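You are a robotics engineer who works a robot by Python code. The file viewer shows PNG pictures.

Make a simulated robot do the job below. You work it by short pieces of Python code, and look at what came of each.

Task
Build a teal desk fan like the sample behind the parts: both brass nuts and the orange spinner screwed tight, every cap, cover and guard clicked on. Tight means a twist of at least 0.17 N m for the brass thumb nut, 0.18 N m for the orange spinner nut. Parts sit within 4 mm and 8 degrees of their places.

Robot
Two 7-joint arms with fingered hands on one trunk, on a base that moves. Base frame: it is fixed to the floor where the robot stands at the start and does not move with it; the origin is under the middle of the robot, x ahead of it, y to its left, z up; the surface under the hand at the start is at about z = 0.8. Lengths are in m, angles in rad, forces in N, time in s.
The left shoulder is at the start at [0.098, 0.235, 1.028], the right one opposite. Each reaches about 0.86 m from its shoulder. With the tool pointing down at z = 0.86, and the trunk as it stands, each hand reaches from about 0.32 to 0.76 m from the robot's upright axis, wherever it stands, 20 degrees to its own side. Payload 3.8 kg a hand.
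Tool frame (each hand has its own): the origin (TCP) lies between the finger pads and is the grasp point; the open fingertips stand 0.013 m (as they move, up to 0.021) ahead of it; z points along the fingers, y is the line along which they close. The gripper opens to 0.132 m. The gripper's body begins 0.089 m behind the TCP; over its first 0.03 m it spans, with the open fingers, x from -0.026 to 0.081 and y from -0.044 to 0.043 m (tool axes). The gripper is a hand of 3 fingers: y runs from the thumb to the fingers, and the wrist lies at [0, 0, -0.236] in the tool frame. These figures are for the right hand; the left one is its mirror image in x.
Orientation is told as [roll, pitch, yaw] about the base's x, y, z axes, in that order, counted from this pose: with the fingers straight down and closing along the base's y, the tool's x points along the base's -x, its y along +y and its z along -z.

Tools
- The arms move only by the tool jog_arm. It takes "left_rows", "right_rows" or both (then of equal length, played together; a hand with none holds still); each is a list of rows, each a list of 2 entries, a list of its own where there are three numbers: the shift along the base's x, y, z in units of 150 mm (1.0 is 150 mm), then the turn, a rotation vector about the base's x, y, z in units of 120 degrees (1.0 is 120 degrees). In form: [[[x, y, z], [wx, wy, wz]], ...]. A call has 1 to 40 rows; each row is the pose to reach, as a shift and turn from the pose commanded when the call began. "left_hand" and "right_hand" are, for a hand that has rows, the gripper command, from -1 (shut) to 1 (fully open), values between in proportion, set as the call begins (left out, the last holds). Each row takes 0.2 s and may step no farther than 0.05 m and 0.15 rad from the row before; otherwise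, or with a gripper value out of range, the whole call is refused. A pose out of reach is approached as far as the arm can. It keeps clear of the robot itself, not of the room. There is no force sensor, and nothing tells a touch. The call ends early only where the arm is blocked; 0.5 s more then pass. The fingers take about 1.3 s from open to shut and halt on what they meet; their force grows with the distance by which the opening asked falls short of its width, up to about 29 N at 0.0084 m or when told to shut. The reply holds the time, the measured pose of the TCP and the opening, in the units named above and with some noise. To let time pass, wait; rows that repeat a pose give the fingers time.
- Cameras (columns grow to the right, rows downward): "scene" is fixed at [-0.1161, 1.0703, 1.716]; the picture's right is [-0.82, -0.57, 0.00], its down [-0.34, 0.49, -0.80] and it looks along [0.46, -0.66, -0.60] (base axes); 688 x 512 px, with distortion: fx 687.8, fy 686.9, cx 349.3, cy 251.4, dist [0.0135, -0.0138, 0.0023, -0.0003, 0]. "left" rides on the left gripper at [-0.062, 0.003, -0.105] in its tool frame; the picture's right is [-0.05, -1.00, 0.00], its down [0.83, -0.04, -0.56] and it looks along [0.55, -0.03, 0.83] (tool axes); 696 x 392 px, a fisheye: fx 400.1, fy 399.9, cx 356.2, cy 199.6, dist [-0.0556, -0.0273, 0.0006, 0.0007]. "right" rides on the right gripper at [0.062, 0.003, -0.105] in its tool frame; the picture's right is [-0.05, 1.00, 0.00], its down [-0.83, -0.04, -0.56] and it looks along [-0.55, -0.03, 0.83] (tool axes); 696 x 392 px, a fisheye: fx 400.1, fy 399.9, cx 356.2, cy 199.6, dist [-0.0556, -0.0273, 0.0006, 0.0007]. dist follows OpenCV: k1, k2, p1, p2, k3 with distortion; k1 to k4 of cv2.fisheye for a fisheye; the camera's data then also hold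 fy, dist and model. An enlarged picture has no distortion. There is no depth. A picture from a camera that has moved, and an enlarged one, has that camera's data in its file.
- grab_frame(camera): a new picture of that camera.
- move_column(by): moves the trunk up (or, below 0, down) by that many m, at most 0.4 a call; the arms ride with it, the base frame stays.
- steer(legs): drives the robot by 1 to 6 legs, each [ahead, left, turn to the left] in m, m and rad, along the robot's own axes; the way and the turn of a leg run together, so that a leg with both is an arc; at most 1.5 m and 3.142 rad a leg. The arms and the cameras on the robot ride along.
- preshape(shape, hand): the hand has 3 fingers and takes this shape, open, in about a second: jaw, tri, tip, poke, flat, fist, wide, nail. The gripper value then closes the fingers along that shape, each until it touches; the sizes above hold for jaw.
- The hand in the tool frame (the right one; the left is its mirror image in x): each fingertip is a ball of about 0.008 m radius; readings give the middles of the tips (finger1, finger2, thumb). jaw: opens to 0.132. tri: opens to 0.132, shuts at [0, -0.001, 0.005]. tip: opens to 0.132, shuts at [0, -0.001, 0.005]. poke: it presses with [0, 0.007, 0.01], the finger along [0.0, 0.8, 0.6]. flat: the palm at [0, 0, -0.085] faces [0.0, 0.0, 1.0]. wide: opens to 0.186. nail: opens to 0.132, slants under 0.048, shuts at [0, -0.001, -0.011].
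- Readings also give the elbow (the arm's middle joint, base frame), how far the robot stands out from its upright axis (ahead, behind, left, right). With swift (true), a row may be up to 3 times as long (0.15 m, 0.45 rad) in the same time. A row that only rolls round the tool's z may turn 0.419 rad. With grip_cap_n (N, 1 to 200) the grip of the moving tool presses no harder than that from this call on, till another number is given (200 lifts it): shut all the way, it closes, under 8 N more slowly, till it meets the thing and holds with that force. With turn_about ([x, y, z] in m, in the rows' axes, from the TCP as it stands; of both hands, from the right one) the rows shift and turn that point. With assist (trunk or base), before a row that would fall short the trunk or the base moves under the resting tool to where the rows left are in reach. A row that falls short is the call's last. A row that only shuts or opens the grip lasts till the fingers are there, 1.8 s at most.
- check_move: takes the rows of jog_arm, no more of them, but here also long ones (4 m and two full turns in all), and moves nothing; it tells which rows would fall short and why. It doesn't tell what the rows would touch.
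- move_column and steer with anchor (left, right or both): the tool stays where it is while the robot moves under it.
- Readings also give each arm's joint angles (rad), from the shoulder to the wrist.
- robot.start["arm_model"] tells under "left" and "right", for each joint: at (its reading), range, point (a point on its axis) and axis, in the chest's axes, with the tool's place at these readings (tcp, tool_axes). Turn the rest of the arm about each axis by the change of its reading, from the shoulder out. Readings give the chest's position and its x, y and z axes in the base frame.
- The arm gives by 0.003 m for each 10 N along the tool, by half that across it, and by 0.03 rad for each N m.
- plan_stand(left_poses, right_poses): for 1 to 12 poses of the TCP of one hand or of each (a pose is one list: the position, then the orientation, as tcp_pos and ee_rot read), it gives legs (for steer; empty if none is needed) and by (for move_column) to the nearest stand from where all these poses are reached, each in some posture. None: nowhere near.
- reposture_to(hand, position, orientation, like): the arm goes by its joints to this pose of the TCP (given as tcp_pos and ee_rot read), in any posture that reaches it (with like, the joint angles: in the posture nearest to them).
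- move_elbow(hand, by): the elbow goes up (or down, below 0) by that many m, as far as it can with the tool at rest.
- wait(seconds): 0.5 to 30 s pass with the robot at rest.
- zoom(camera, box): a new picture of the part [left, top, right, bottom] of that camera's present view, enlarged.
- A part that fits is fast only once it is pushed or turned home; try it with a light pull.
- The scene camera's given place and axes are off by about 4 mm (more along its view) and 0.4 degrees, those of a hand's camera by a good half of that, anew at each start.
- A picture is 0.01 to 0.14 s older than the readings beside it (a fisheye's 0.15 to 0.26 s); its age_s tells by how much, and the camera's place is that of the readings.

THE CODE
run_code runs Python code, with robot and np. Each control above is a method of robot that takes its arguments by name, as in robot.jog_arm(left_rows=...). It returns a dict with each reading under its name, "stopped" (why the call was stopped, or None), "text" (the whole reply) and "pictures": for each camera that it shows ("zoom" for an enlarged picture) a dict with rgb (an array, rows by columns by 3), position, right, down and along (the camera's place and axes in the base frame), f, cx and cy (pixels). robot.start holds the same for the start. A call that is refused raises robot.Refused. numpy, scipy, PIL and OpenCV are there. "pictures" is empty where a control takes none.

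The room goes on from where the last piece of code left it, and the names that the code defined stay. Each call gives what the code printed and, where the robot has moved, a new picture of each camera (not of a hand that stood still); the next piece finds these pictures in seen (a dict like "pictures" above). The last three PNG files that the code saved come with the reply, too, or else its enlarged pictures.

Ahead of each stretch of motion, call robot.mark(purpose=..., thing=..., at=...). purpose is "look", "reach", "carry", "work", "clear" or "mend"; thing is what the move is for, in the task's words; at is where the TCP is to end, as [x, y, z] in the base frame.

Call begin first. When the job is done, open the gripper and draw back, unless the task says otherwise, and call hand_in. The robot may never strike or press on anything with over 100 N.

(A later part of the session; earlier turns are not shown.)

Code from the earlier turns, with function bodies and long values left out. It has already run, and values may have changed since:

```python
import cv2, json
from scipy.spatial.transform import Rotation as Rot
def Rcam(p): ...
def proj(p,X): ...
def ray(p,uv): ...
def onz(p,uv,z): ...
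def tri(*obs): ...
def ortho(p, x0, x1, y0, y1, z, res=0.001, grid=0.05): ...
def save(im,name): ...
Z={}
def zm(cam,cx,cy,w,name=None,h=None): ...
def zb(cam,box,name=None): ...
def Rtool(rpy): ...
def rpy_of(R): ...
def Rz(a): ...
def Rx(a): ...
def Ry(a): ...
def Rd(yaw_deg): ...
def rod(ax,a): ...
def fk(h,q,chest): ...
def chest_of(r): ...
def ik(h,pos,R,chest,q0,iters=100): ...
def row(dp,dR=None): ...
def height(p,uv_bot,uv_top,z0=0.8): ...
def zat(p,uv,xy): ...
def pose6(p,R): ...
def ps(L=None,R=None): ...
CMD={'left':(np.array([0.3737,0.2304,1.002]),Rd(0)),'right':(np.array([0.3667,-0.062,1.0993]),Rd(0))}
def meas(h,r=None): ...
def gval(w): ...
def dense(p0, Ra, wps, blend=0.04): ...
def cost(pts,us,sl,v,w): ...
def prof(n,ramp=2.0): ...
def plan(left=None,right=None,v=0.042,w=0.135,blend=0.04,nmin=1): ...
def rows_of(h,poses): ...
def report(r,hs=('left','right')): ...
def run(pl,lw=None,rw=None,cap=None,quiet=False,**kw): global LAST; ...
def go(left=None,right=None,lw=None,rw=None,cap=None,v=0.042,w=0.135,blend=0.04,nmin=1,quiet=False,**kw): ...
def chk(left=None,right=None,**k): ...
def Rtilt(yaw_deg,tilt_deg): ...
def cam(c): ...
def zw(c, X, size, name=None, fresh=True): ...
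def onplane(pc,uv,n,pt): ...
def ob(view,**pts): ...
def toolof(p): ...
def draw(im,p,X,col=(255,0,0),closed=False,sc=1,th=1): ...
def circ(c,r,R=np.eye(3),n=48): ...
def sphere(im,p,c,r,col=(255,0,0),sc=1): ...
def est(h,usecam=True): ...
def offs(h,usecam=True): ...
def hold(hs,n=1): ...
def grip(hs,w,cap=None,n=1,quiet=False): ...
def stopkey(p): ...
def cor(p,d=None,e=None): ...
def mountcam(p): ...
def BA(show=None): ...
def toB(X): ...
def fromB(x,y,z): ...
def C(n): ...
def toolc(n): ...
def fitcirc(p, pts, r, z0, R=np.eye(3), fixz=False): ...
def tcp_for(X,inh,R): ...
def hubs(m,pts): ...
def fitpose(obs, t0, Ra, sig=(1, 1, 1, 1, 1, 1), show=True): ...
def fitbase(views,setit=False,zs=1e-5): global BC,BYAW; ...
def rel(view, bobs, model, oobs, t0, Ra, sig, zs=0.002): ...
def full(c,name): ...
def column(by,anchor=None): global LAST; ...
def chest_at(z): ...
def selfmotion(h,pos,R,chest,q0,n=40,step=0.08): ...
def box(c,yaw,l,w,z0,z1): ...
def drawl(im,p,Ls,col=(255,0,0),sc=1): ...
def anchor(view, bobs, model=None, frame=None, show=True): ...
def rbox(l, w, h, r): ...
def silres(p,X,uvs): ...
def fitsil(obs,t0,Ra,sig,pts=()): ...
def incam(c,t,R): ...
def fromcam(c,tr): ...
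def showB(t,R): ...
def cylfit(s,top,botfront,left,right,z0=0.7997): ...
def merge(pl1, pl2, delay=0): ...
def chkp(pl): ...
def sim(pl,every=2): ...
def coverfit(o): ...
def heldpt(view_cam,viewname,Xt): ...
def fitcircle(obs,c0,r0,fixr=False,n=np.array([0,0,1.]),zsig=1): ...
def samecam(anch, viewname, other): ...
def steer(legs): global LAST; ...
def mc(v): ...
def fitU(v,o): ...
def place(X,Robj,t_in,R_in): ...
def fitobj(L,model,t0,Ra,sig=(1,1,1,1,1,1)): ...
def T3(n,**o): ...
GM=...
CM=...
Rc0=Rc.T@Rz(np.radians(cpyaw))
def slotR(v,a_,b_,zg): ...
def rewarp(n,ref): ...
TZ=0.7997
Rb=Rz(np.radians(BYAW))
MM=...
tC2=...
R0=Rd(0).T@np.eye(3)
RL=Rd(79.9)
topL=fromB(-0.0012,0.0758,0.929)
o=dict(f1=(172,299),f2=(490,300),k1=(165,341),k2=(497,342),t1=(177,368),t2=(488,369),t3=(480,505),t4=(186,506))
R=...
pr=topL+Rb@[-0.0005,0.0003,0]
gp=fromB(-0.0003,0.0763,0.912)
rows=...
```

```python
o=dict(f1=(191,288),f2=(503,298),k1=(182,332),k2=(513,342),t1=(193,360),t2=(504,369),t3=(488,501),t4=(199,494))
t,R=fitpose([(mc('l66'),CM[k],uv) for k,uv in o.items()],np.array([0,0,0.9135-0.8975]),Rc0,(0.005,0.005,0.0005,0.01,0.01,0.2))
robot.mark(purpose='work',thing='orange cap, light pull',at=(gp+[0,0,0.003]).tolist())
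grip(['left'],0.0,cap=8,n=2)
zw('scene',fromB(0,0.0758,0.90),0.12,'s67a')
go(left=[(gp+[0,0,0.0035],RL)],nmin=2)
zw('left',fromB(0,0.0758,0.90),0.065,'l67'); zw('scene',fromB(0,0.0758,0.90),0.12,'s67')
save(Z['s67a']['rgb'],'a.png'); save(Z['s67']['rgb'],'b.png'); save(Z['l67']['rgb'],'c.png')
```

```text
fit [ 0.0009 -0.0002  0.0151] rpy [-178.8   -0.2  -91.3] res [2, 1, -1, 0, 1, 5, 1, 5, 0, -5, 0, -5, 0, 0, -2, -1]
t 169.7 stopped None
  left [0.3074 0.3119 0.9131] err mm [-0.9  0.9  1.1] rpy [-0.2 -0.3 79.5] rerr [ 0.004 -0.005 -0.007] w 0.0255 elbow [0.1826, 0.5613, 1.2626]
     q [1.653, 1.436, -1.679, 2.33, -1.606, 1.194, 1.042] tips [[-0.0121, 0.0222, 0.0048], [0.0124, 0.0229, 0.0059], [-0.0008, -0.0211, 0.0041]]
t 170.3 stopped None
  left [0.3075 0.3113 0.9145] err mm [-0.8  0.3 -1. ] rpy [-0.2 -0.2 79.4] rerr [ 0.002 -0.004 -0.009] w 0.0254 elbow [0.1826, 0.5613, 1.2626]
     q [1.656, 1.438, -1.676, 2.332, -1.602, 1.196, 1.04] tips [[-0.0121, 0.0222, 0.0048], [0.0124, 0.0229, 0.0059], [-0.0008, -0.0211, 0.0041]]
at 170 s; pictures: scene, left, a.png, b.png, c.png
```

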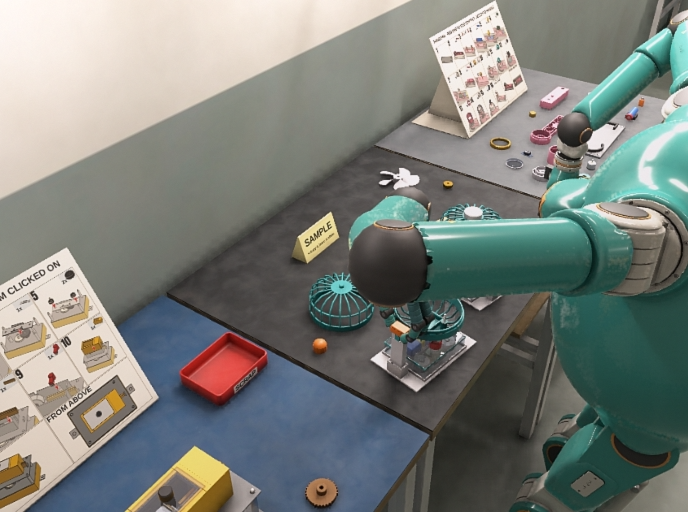

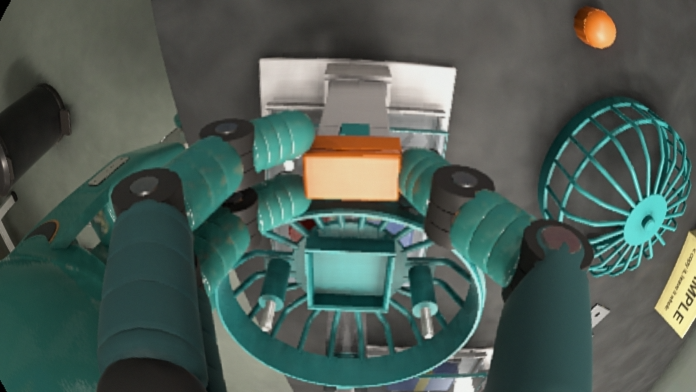

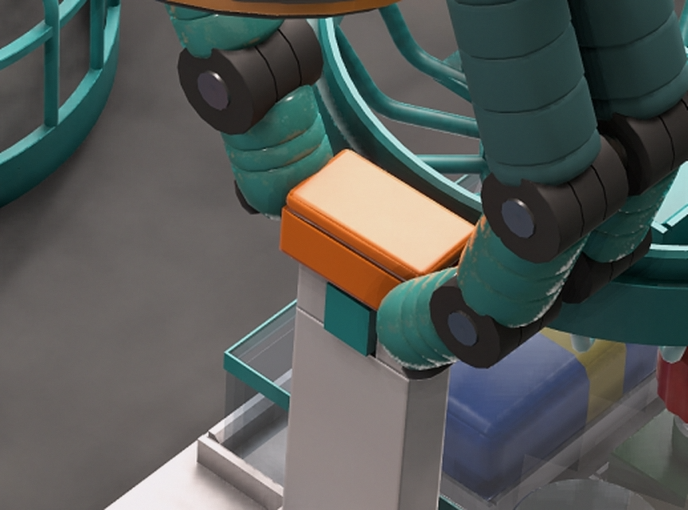

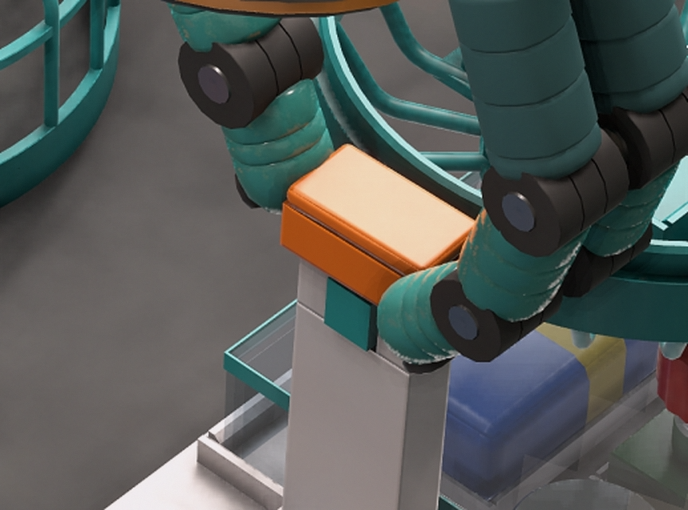

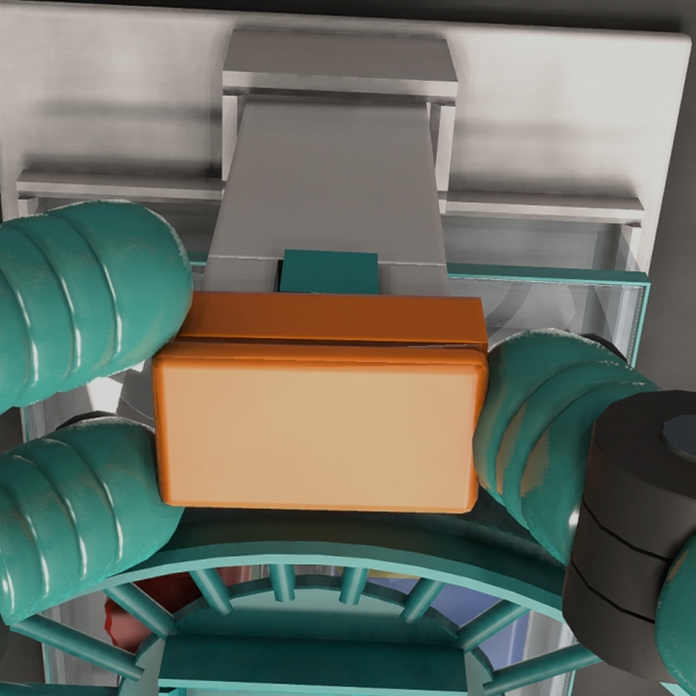

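```python
o=dict(a=(193,245),b=(156,286),c=(186,466),d=(228,493),e=(423,486),f=(462,455),g=(469,271),h=(425,234),tip=(318,676))
tmi,Rmi=fitpose([(mc('r59'),MM[k],uv) for k,uv in o.items()],np.array([0,0,0.0225]),R0,(1,1,0.0007,0.01,0.01,1))
print(np.round(Rot.from_matrix(Rmi@R0.T).as_rotvec(degrees=True),1))
Rmi=Rz(Rot.from_matrix(Rmi@R0.T).as_rotvec()[2])@R0
hovM=place(fromB(-0.0005,0,0.8855),Rb,tmi,Rmi); print(hovM[0],np.degrees(rpy_of(hovM[1])))
save(Z['r56g']['rgb'],'a.png')
```

```text
fit [-0.0014 -0.0001  0.0213] rpy [ 179.2    0.6 -179.7] res [1, -1, 0, 1, 0, 0, 0, 1, 0, 0, 0, -1, -1, 1, 0, -1, 0, 0]
[ 0.8 -0.6  0.3]
[0.2933 0.2363 0.9068] [ 0.      0.     -9.7783]
at 170 s; pictures: a.png
```

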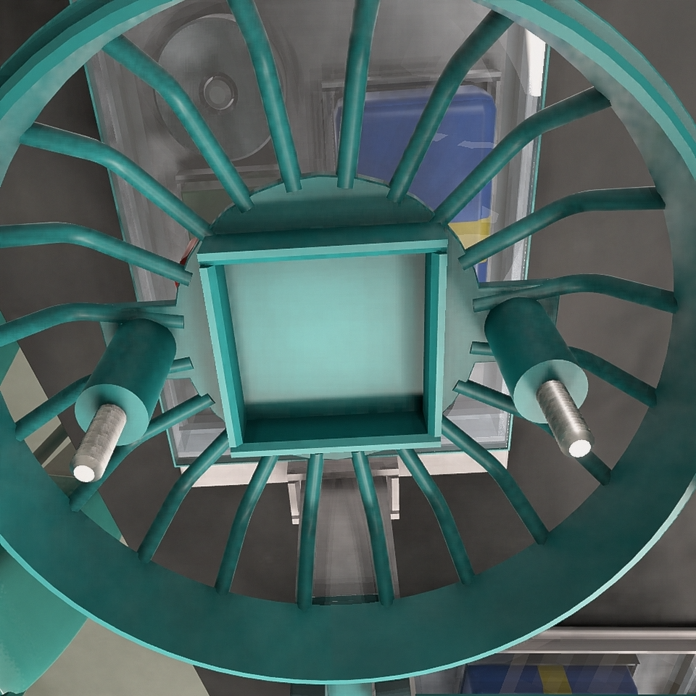

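```python
PARK=(np.array([0.36,0.48,0.96]),Rd(80))
pm,Rm_=CMD['right']
pR=plan(right=[(pm+[0,0,0.07],Rm_),(np.array([0.29,-0.16,1.03]),Rm_),(np.array([0.31,0.0,1.04]),Rd(-8)),(np.array([0.30,0.17,1.025]),hovM[1]),(hovM[0]+[0,0,0.065],hovM[1]),hovM],blend=0.035)
pL=plan(left=[(gp+[0,0,0.045],RL),(np.array([0.34,0.40,0.975]),Rd(80)),PARK],blend=0.025)
pL['left']=[(gp+Rb@[0.001,0,0],RL)]*2+pL['left']
pl=merge(pR,pL,0); sim(pl,3); chkp(pl)
```

```text
0  l [0.309 0.311 0.912] el [0.19 0.56 1.26] e0 r [ 0.247 -0.282  0.833] el [ 0.11 -0.49  1.24] e0 gap 0.48
3  l [0.31  0.316 0.95 ] el [0.17 0.56 1.28] e0 r [ 0.26  -0.247  0.932] el [ 0.1  -0.48  1.27] e0 gap 0.47
6  l [0.343 0.412 0.972] el [0.11 0.59 1.28] e0 r [ 0.287 -0.166  1.019] el [ 0.17 -0.44  1.29] e0 gap 0.47
9  l [0.36 0.48 0.96] el [0.1  0.6  1.28] e0 r [ 0.304 -0.049  1.037] el [ 0.27 -0.34  1.3 ] e0 gap 0.40
12  l [0.36 0.48 0.96] el [0.1  0.6  1.28] e0 r [0.306 0.072 1.034] el [ 0.31 -0.23  1.31] e0 gap 0.31
15  l [0.36 0.48 0.96] el [0.1  0.6  1.28] e0 r [0.298 0.189 1.009] el [ 0.31 -0.11  1.29] e0 gap 0.25
18  l [0.36 0.48 0.96] el [0.1  0.6  1.28] e0 r [0.293 0.236 0.917] el [ 0.31 -0.05  1.23] e0 gap 0.25
19  l [0.36 0.48 0.96] el [0.1  0.6  1.28] e0 r [0.293 0.236 0.907] el [ 0.31 -0.05  1.23] e0 gap 0.25
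{'right': [1.92, 0.08, -1.55, 1.45, 1.72, -1.27, 0.32], 'left': [1.66, 1.74, -1.67, 1.96, -1.38, 1.27, 0.34]}
20 rows: every row is in reach
left fingertips at the last pose, as now bent (base frame): [[0.34, 0.495, 0.956], [0.335, 0.472, 0.955], [0.38, 0.476, 0.957]]
right fingertips at the last pose, as now bent (base frame): [[0.284, 0.26, 0.901], [0.307, 0.256, 0.901], [0.288, 0.212, 0.902]]
at 170 s; pictures: scene
```

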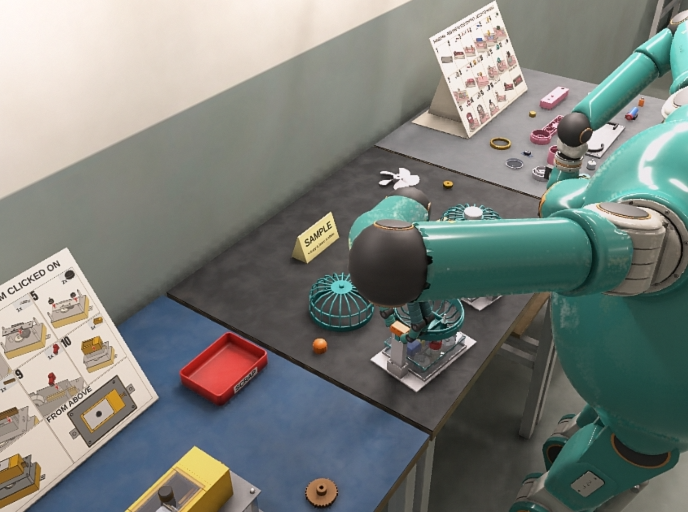

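```python
pR=plan(right=[(pm+[0,0,0.07],Rm_),(np.array([0.29,-0.16,1.03]),Rm_),(np.array([0.31,0.0,1.04]),Rd(-8)),(np.array([0.30,0.17,1.025]),hovM[1]),(hovM[0]+[0,0,0.07],hovM[1]),hovM],blend=0.03,v=0.038)
pL['left']=[pL['left'][0]]+pL['left']
robot.mark(purpose='carry',thing='motor to the rear guard (left hand lets go of the cap and draws back)',at=hovM[0].tolist())
run(merge(pR,pL,0),lw=0.044,cap=22)
zw('right',fromB(0,0,0.892),0.10,'r68'); zw('left',fromB(0,0,0.892),0.12,'l68'); zw('scene',fromB(0,0.06,0.86),0.16,'s68')
save(Z['r68']['rgb'],'a.png'); save(Z['l68']['rgb'],'b.png'); save(Z['s68']['rgb'],'c.png')
```

```text
t 175.1 stopped None
  right [0.2913 0.2359 0.9054] err mm [-2.  -0.4 -1.4] rpy [  0.1   0.1 -10.1] rerr [ 0.001  0.002 -0.005] w 0.0299 elbow [0.3085, -0.0506, 1.2258]
     q [1.93, 0.08, -1.56, 1.459, 1.733, -1.265, 0.337] tips [[0.0117, 0.0221, 0.0053], [-0.011, 0.0221, 0.0051], [0.0006, -0.0234, 0.0042]]
  left [0.3593 0.4792 0.9604] err mm [-0.7 -0.8  0.4] rpy [-0.2 -0.3 79.5] rerr [ 0.004 -0.005 -0.008] w 0.0423 elbow [0.0939, 0.5938, 1.2783]
     q [1.644, 1.744, -1.646, 1.972, -1.386, 1.279, 0.344] tips [[-0.0116, 0.0298, 0.0051], [0.0124, 0.0302, 0.0057], [0.0, -0.0316, 0.0051]]
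at 175 s; pictures: scene, right, left, a.png, b.png, c.png
```

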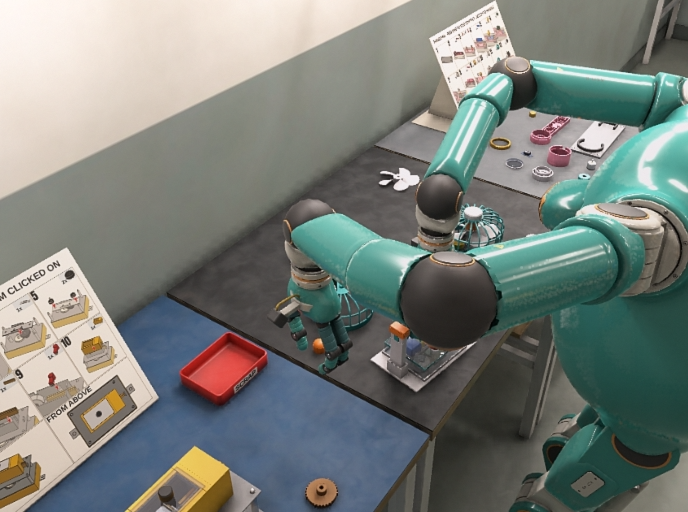

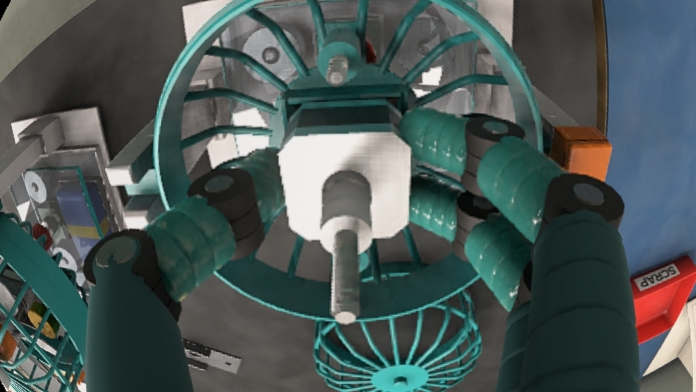

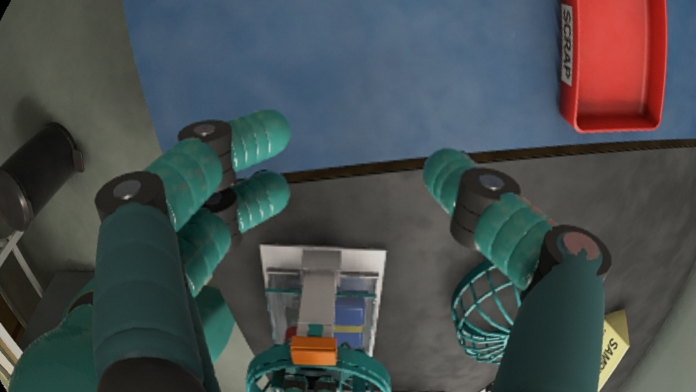

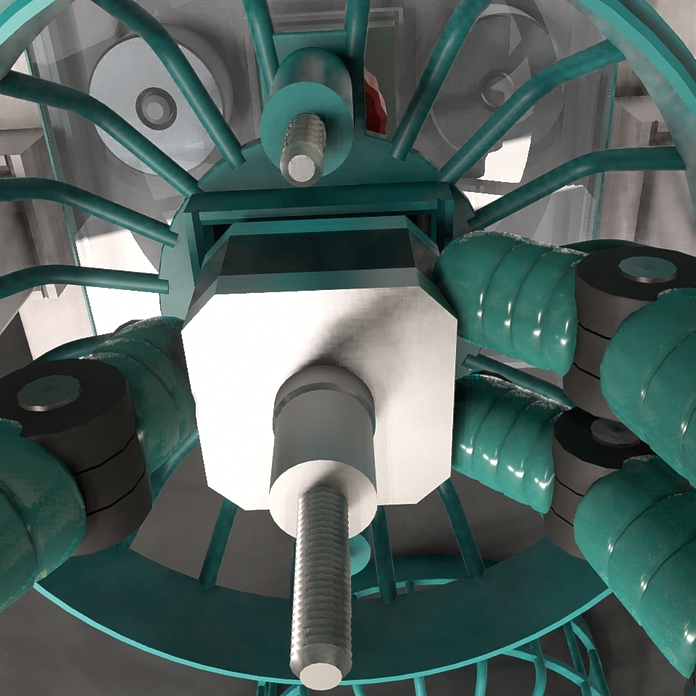

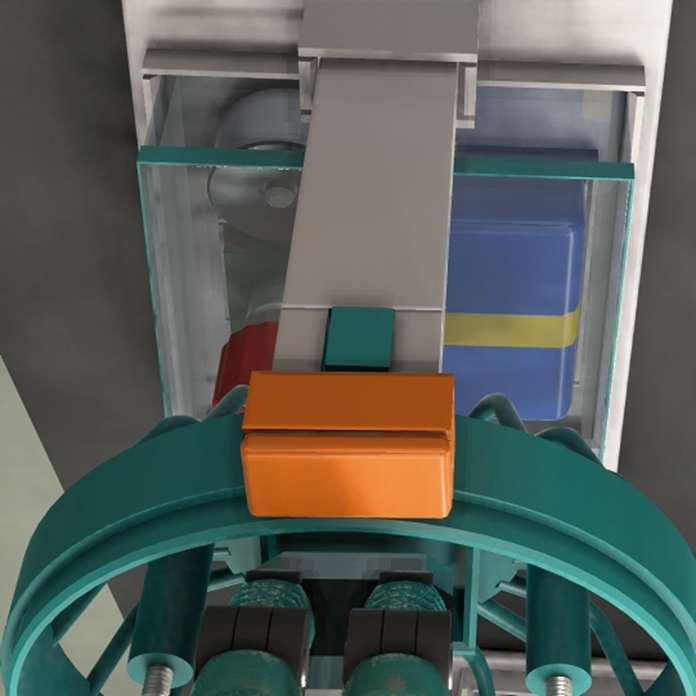

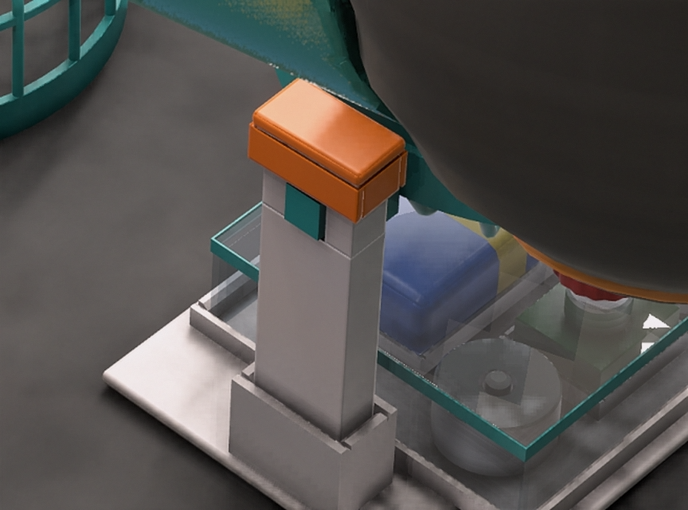

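```python
o=dict(a=(214,293),b=(182,330),c=(207,486),d=(246,510),e=(415,504),f=(451,478),g=(457,322),h=(420,286),tip=(320,677),a0=(232,222),h0=(405,215))
MM.update(a0=(-0.018,-0.013,0),h0=(-0.018,0.013,0),f0=(0.013,0.018,0),g0=(-0.013,0.018,0))
c=C('r68')
tm_,Rm2=fitpose([(c,MM[k],uv) for k,uv in o.items()],fromB(0,0,0.884),Rb,(1,1,0.001,0.02,0.02,1)); showB(tm_,Rm2)
og=dict(p1=(185,195),p2=(453,183),stA=(301,167))
tg,Rg_=fitpose([(c,GM[k],uv) for k,uv in og.items()],fromB(0,0,0.868),Rb,(1,1,0.0007,0.01,0.01,1)); showB(tg,Rg_)
print('motor in guard',np.round(Rg_.T@(tm_-tg)*1000,1))
im=Z['r68']['rgb'].copy()
T=lambda L:[[tg+Rg_@np.array(v) for v in l] for l in L]
drawl(im,c,T(box(np.zeros(3),0,0.0414,0.0414,0.004,0.0125))+T([circ([0,0,0.0395],0.0595),circ([0,0,0.0395],0.058)]))
drawl(im,c,[[tm_+Rm2@np.array(v) for v in l] for l in box(np.zeros(3),0,0.036,0.036,0,0.024)],(255,255,0)); save(im,'a.png')
zw('left',fromB(0,0.018,0.884),0.07,'l68b'); im=Z['l68b']['rgb'].copy(); c2=C('l68b')
drawl(im,c2,T(box(np.zeros(3),0,0.0414,0.0414,0.004,0.0125)));drawl(im,c2,[[tm_+Rm2@np.array(v) for v in l] for l in box(np.zeros(3),0,0.026,0.036,0,0.024)],(255,255,0)); save(np.hstack([Z['l68b']['rgb'],im]),'b.png')
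# upright depth, mine vs sample
for n,sl,so in(('s68',(350,258),(349,451)),('s25_samp',(577,257),(553,427))):
    cs=C(n); S=onz(cs,so,0.8285); print(n,S)
cs=C('s68'); S=onz(cs,(349,451),0.8285); print(zat(cs,(350,258),S+Rb@[0.0038,-0.0038,0]))
cs=C('s25_samp'); S=onz(cs,(553,427),0.8285); u_=onz(cs,(632,380),0.8285)-S; v_=onz(cs,(499,398),0.8285)-S; print(np.linalg.norm(u_),np.linalg.norm(v_))
print(zat(cs,(577,257),S+0.0038*(u_/np.linalg.norm(u_)+v_/np.linalg.norm(v_))))
```

```text
fit [0.2919 0.2348 0.8841] rpy [ -0.5   0.7 -10.8] res [1, 0, 0, -1, 0, -1, -2, 0, 0, 0, -1, -2, 0, -3, -1, -1, 0, 3, 2, 3, 0, 3]
in base mm [ -3.1  -1.6 884.1] rpy [-0.5  0.7 -0.7]
 fit [0.2905 0.2353 0.8669] rpy [  0.4   2.7 -10.1] res [-1, 1, 1, 1, 0, -2]
in base mm [ -4.6  -1.4 866.9] rpy [ 0.4  2.7 -0. ]
motor in guard [ 0.7 -0.1 17.2]
s68 [0.2914 0.3215 0.8285]
s25_samp [0.2522 0.035  0.8285]
[0.296  0.3179 0.884 ]
0.03269471295690589 0.018071186715039957
[0.2546 0.0306 0.8843]
at 175 s; pictures: a.png, b.png
```

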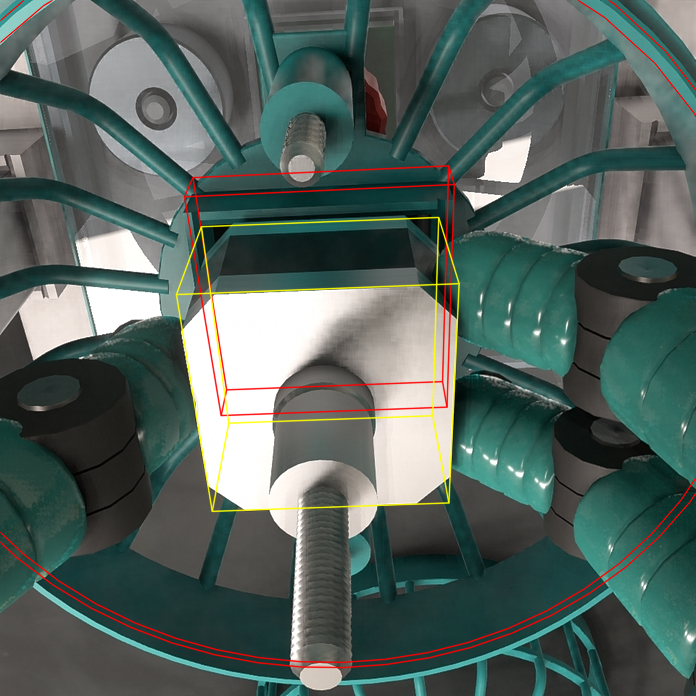

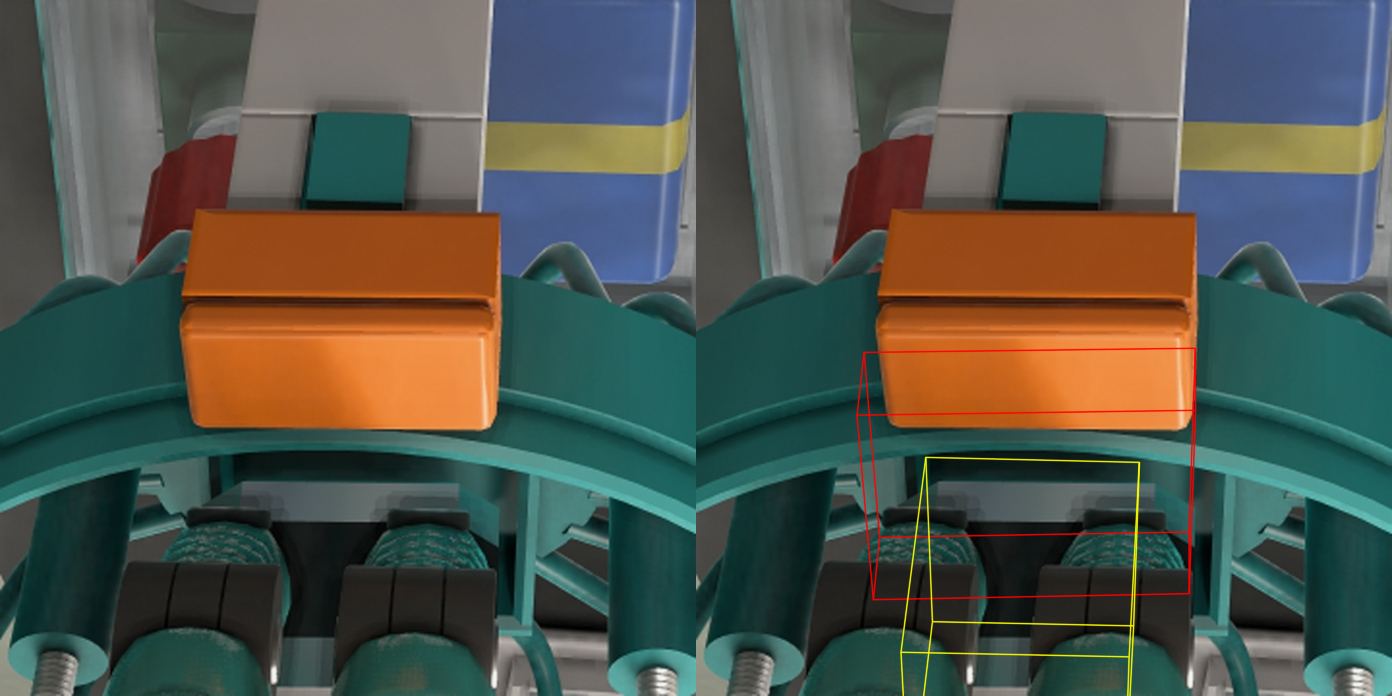

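```python
c2=C('l68b')
f=lambda uv,z:np.round(toB(onz(c2,uv,z))*1000,1)
print('pocket',[f(uv,0.8805) for uv in[(207,460),(208,515),(538,480),(532,634)]])
print('motor',[f(uv,0.8841) for uv in[(243,482),(457,482),(499,508)]])
print('boss',[f(uv,0.8985) for uv in[(60,660),(660,675)]])
# right camera with level guard
f=lambda uv,z:np.round(toB(onz(c,uv,z))*1000,1)
print('pocket R',[f(uv,0.8805) for uv in[(185,195),(453,183)]],'stud',f((301,167),0.9135),'boss top',f((306,136),0.8985))
x=fitcircle([(c,[(35,585),(130,652),(300,687),(500,662),(612,592),(0,50),(50,0),(640,40),(696,108)])],fromB(0,0,0.9075),0.0595,zsig=1e-4)
```

```text
pocket [array([-19.3,  10.1, 880.5]), array([-19.7,  -2. , 880.5]), array([ 21.9,   7.7, 880.5]), array([ 22.1, -27.7, 880.5])]
motor [array([-14.4,  11.4, 884.1]), array([ 11.9,  12.7, 884.1]), array([ 17.2,   7.3, 884.1])]
boss [array([-35.2,  -3.5, 898.5]), array([ 37.7,  -3.4, 898.5])]
pocket R [array([-25. , -21.9, 880.5]), array([-24.8,  19.1, 880.5])] stud [-37.7  -1.7 913.5] boss top [-37.3  -1.7 898.5]
circle [0.2937 0.2349 0.9075 0.0592] base mm [ -1.3  -1.2 907.5] res [-6, 8, -3, 6, -6, -2, 2, 2, 0]
at 175 s; pictures: none, as the robot has not moved
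```

```python
p,R=CMD['right']; R2=Rz(np.radians(0.5))@R
p2=p+Rb@[0.0021,0,0]
robot.mark(purpose='carry',thing='motor into the pocket',at=(p2-[0,0,0.011]).tolist())
run({'right':[(p2-[0,0,z],R2) for z in(0.0005,0.003,0.0065,0.0095,0.0115)]})
zw('right',fromB(0,0,0.888),0.10,'r69'); zw('left',fromB(0,0.018,0.884),0.07,'l69')
save(Z['r69']['rgb'],'a.png'); save(Z['l69']['rgb'],'b.png')
```

```text
t 176.2 stopped None
  right [0.2925 0.2358 0.8961] err mm [-2.9 -0.1  0.8] rpy [ 0.1  0.1 -9.6] rerr [ 0.002  0.002 -0.005] w 0.0302 elbow [0.3087, -0.052, 1.2216]
     q [1.913, 0.077, -1.573, 1.452, 1.717, -1.253, 0.325] tips [[0.0117, 0.0221, 0.0053], [-0.011, 0.0221, 0.0051], [0.0006, -0.0234, 0.0042]]
at 176 s; pictures: scene, right, a.png, b.png
```

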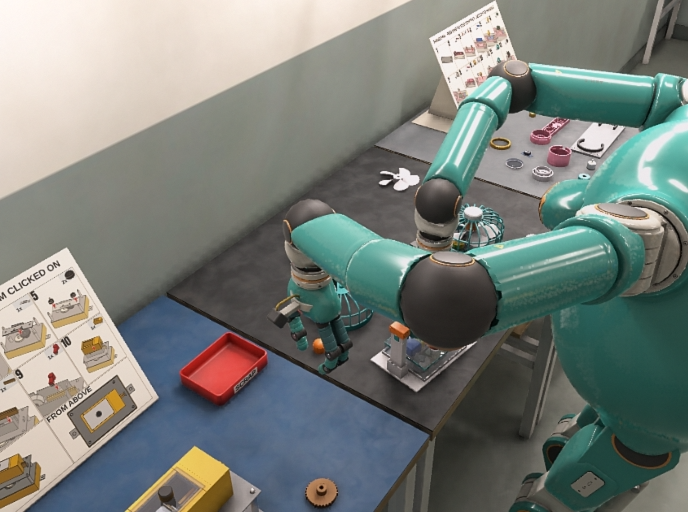

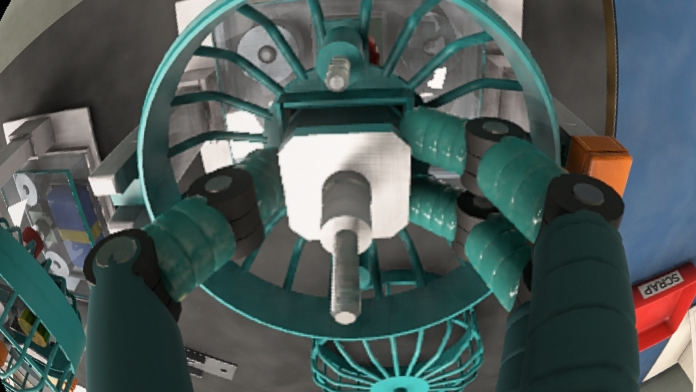

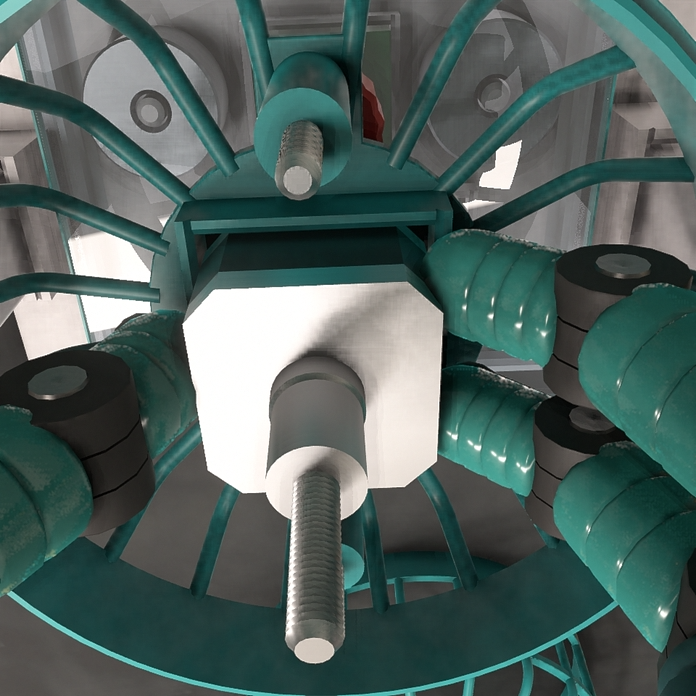

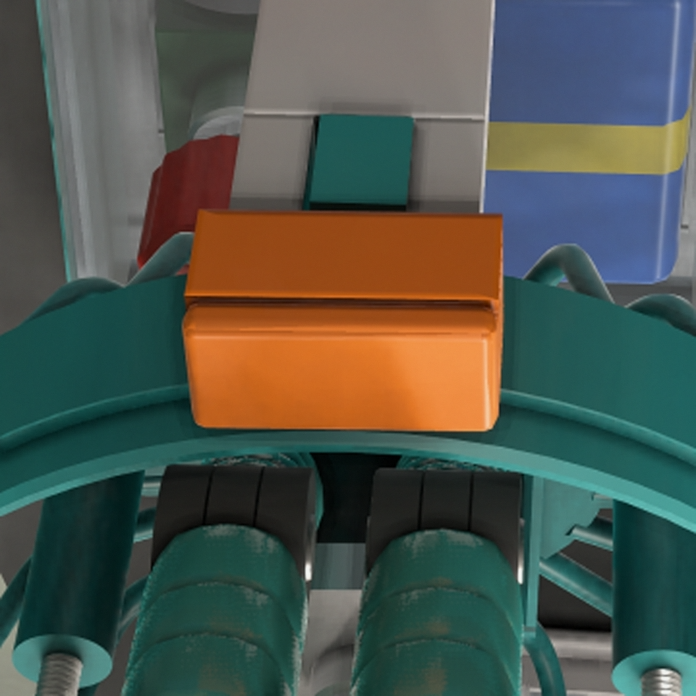

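```python
p3,R2=CMD['right']
robot.mark(purpose='work',thing='motor pushed home in the pocket',at=(p3-[0,0,0.003]).tolist())
run({'right':[(p3+Rb@[0.0004,0,0]-[0,0,z],R2) for z in(0.002,0.005,0.008)]})
zw('right',fromB(0,0,0.888),0.10,'r70'); zw('left',fromB(0,0.018,0.884),0.07,'l70')
save(Z['r70']['rgb'],'a.png'); save(Z['l70']['rgb'],'b.png'); print(est('right')[0])
```

```text
t 177.2 stopped None
  right [0.2928 0.2369 0.895 ] err mm [-3.   1.   7.7] rpy [ 0.6  0.  -9.6] rerr [ 0.011 -0.002 -0.006] w 0.0308 elbow [0.3096, -0.0498, 1.2174]
     q [1.908, 0.077, -1.573, 1.454, 1.709, -1.246, 0.325] tips [[0.0122, 0.0224, 0.0042], [-0.011, 0.0221, 0.0051], [0.0, -0.0248, 0.0039]]
[0.2932 0.2364 0.8953]
at 177 s; pictures: scene, a.png, b.png
```

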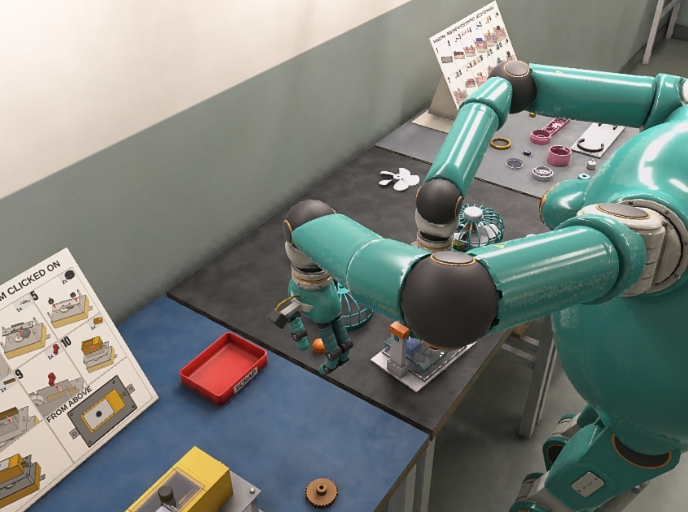

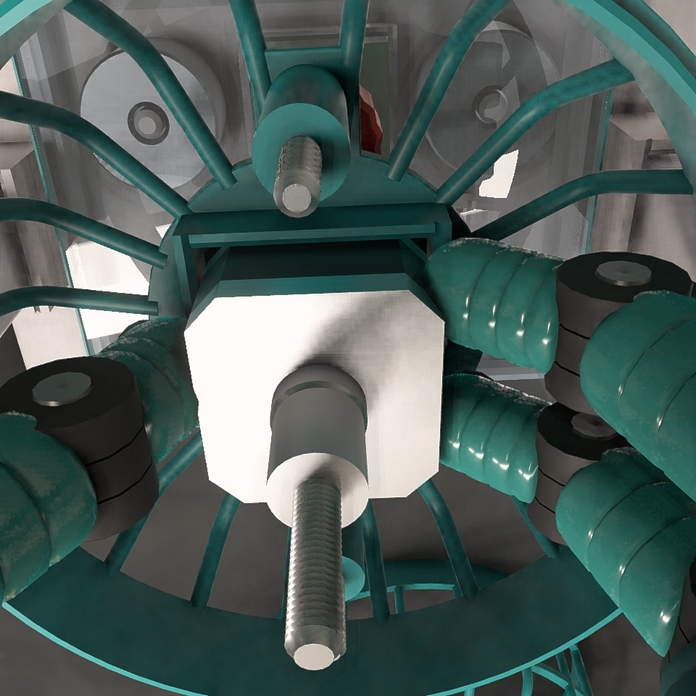

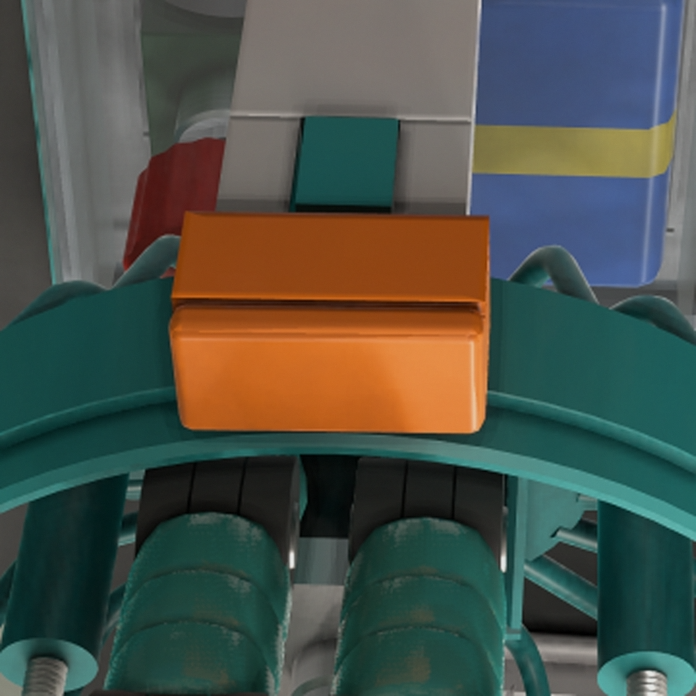

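```python
c=C('r_samp')
P=[onz(c,uv,TZ+0.002) for uv in[(208,464),(366,569),(323,615),(166,518)]]; print(np.round(P,4),[round(np.linalg.norm(P[i]-P[(i+1)%4]),4) for i in range(4)])
H=[onz(c,uv,TZ+0.002) for uv in[(205,504),(268,543),(327,581)]]; print(np.round(H,4),np.linalg.norm(H[0]-H[2]),np.degrees(np.arctan2(*(H[2]-H[0])[[1,0]])))
print('hole dia',np.linalg.norm(onz(c,(251,543),TZ+.002)-onz(c,(285,543),TZ+.002)),np.linalg.norm(onz(c,(198,504),TZ+.002)-onz(c,(213,504),TZ+.002)))
zw('right',[0.509,0.0245,0.805],0.14,'r70s'); save(Z['r70s']['rgb'],'a.png')
save(cv2.resize(Z['r_samp']['rgb'][440:640,150:390],None,fx=4,fy=4,interpolation=cv2.INTER_CUBIC),'b.png')
save(Z['l0_strap']['rgb'],'c.png')
```

```text
[[ 0.4701 -0.0039  0.8017]
 [ 0.526   0.0717  0.8017]
 [ 0.5502  0.054   0.8017]
 [ 0.495  -0.0222  0.8017]] [np.float64(0.0941), np.float64(0.03), np.float64(0.094), np.float64(0.0309)]
[[ 0.489  -0.0047  0.8017]
 [ 0.51    0.0249  0.8017]
 [ 0.5315  0.054   0.8017]] 0.07248240379477593 54.14587872529725
hole dia 0.01568897493855685 0.006748509693105689
at 177 s; pictures: a.png, b.png, c.png
```

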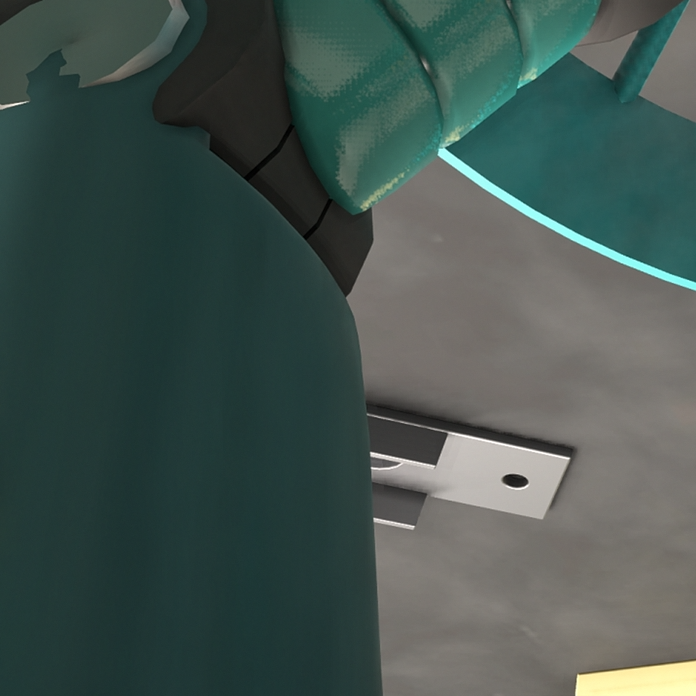

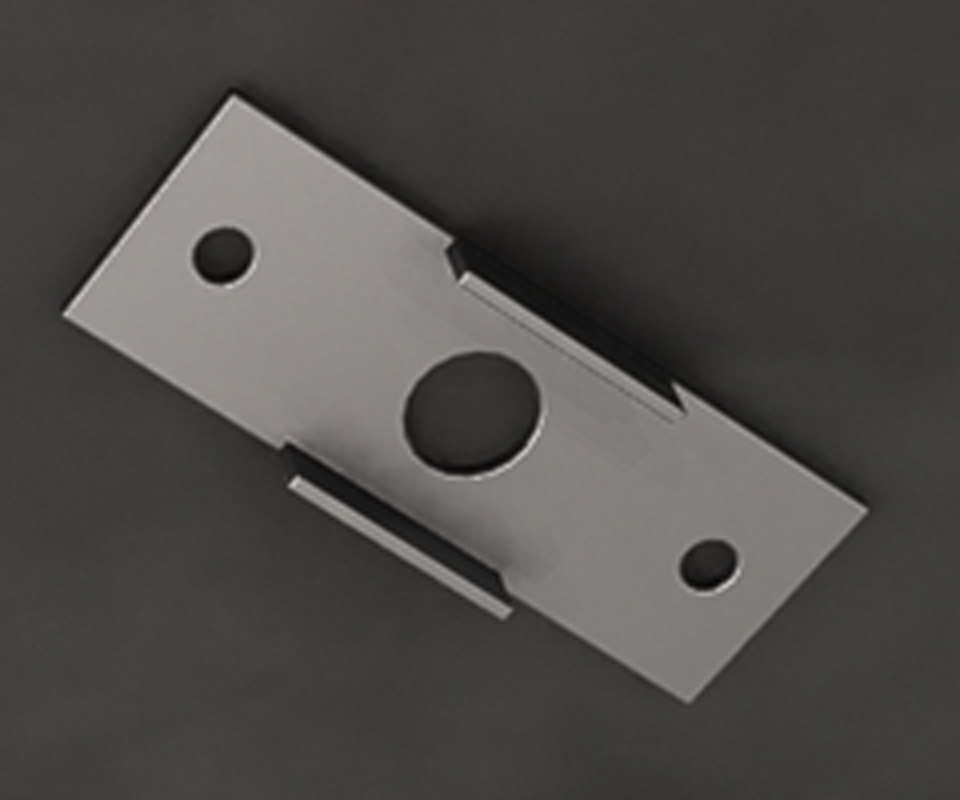

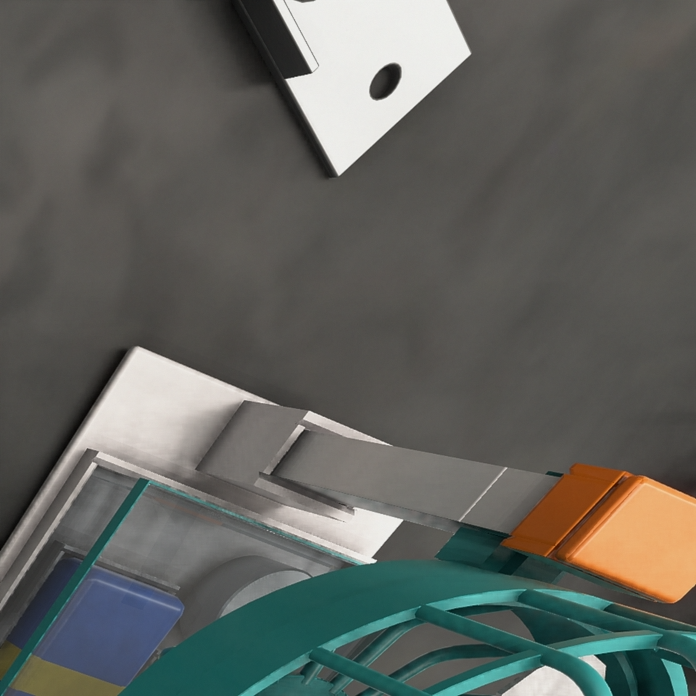

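```python
ST=np.array([0.510,0.0245]); STYAW=54.0
p,R=CMD['right']; pu=np.r_[p[:2],0.8962]
robot.mark(purpose='clear',thing='motor',at=[pu[0],pu[1],0.98])
go(right=[(pu,R)],nmin=1,quiet=True)
hC2=np.r_[tC2[:2]+[0.001,0.0005],0.845]; RC2g=Rd(-2.3)
pR=plan(right=[(np.r_[pu[:2],0.995],R),(np.array([0.31,0.14,1.03]),R),(np.array([0.31,-0.12,1.03]),Rd(-5)),(hC2+[0.005,0.02,0.075],RC2g),(hC2,RC2g)],blend=0.03)
pR['right']=[(pu,R)]*2+pR['right']
hS=np.r_[ST,0.848]; RS=Rd(STYAW)
pL=plan(left=[(np.array([0.47,0.31,0.97]),Rd(70)),(np.array([0.515,0.10,0.93]),Rd(57)),(hS+[0,0,0.03],RS),(hS,RS)],blend=0.04)
print(len(pR['right']),len(pL['left']))
pl=merge(pR,pL,delay=len(pR['right'])-len(pL['left'])); sim(pl,2); chkp(pl)
```

```text
23 15
0  l [0.36 0.48 0.96] el [0.1  0.6  1.28] e0 r [0.296 0.236 0.896] el [ 0.31 -0.05  1.22] e0 gap 0.25
2  l [0.36 0.48 0.96] el [0.1  0.6  1.28] e0 r [0.296 0.236 0.906] el [ 0.31 -0.05  1.23] e0 gap 0.25
4  l [0.36 0.48 0.96] el [0.1  0.6  1.28] e0 r [0.296 0.234 0.978] el [ 0.31 -0.06  1.27] e0 gap 0.24
6  l [0.36 0.48 0.96] el [0.1  0.6  1.28] e0 r [0.306 0.17  1.019] el [ 0.32 -0.13  1.29] e0 gap 0.26
8  l [0.365 0.471 0.961] el [0.1  0.59 1.28] e0 r [0.31 0.09 1.03] el [ 0.32 -0.21  1.3 ] e0 gap 0.31
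10  l [0.405 0.411 0.964] el [0.16 0.57 1.27] e0 r [0.31  0.008 1.03 ] el [ 0.3  -0.29  1.3 ] e0 gap 0.36
12  l [0.449 0.342 0.968] el [0.22 0.53 1.27] e0 r [ 0.31  -0.073  1.03 ] el [ 0.25 -0.37  1.3 ] e0 gap 0.43
14  l [0.479 0.266 0.962] el [0.27 0.47 1.26] e0 r [ 0.302 -0.151  1.014] el [ 0.19 -0.43  1.29] e0 gap 0.45
16  l [0.496 0.187 0.947] el [0.31 0.41 1.24] e0 r [ 0.284 -0.222  0.978] el [ 0.13 -0.47  1.28] e0 gap 0.46
18  l [0.512 0.108 0.929] el [0.33 0.34 1.22] e0 r [ 0.267 -0.293  0.941] el [ 0.06 -0.49  1.28] e0 gap 0.47
20  l [0.511 0.039 0.885] el [0.33 0.27 1.19] e0 r [ 0.254 -0.344  0.884] el [ 0.04 -0.49  1.27] e0 gap 0.46
22  l [0.51  0.025 0.848] el [0.33 0.25 1.17] e0 r [ 0.251 -0.354  0.845] el [ 0.06 -0.49  1.26] e0 gap 0.46
{'right': [1.3, 1.85, -1.72, 2.27, 1.41, -0.94, -0.8], 'left': [1.69, 0.28, -1.6, 0.95, -1.42, 1.28, 0.37]}
23 rows: every row is in reach
left fingertips at the last pose, as now bent (base frame): [[0.492, 0.052, 0.844], [0.478, 0.032, 0.843], [0.535, 0.006, 0.844]]
right fingertips at the last pose, as now bent (base frame): [[0.238, -0.332, 0.84], [0.262, -0.334, 0.84], [0.248, -0.379, 0.841]]
at 178 s; pictures: scene
```

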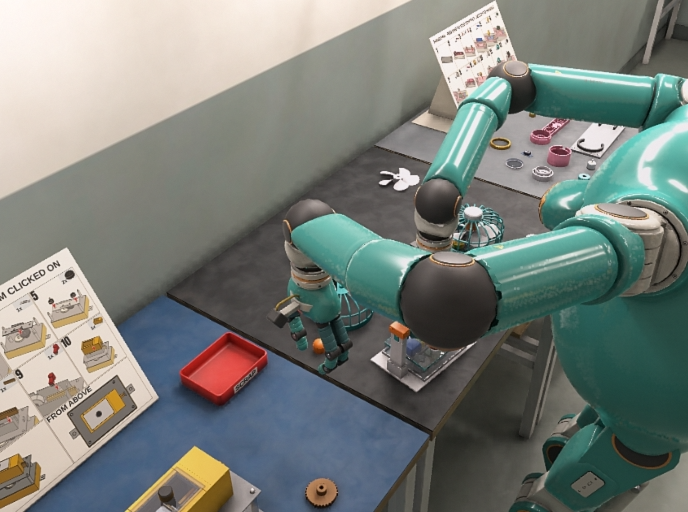

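```python
robot.mark(purpose='reach',thing='second orange cap (right hand) and strap (left hand)',at=hC2.tolist())
run(pl,rw=0.044,cap=29)
zw('right',tC2+[0,0,0.006],0.06,'r71'); zw('left',np.r_[ST,0.805],0.12,'l71'); zw('scene',fromB(0,0,0.89),0.2,'s71')
save(Z['r71']['rgb'],'a.png'); save(Z['l71']['rgb'],'b.png'); save(Z['s71']['rgb'],'c.png')
```

```text
t 183.8 stopped None
  right [ 0.2481 -0.3562  0.8443] err mm [-3.  -1.8 -0.7] rpy [ 0.1 -0.1 -2.2] rerr [ 0.001 -0.002  0.002] w 0.0442 elbow [0.0531, -0.4934, 1.2594]
     q [1.244, 1.859, -1.677, 2.279, 1.403, -0.93, -0.799] tips [[0.0122, 0.0303, 0.0049], [-0.0118, 0.0298, 0.0053], [-0.0002, -0.0307, 0.0042]]
  left [0.5097 0.0243 0.8485] err mm [-0.3 -0.2  0.5] rpy [-0.1 -0.2 53.6] rerr [ 0.002 -0.003 -0.007] w 0.0423 elbow [0.3317, 0.2485, 1.1682]
     q [1.7, 0.283, -1.628, 0.967, -1.396, 1.258, 0.367] tips [[-0.0116, 0.0298, 0.0051], [0.0124, 0.0302, 0.0057], [0.0, -0.0316, 0.0051]]
at 184 s; pictures: scene, right, left, a.png, b.png, c.png
```

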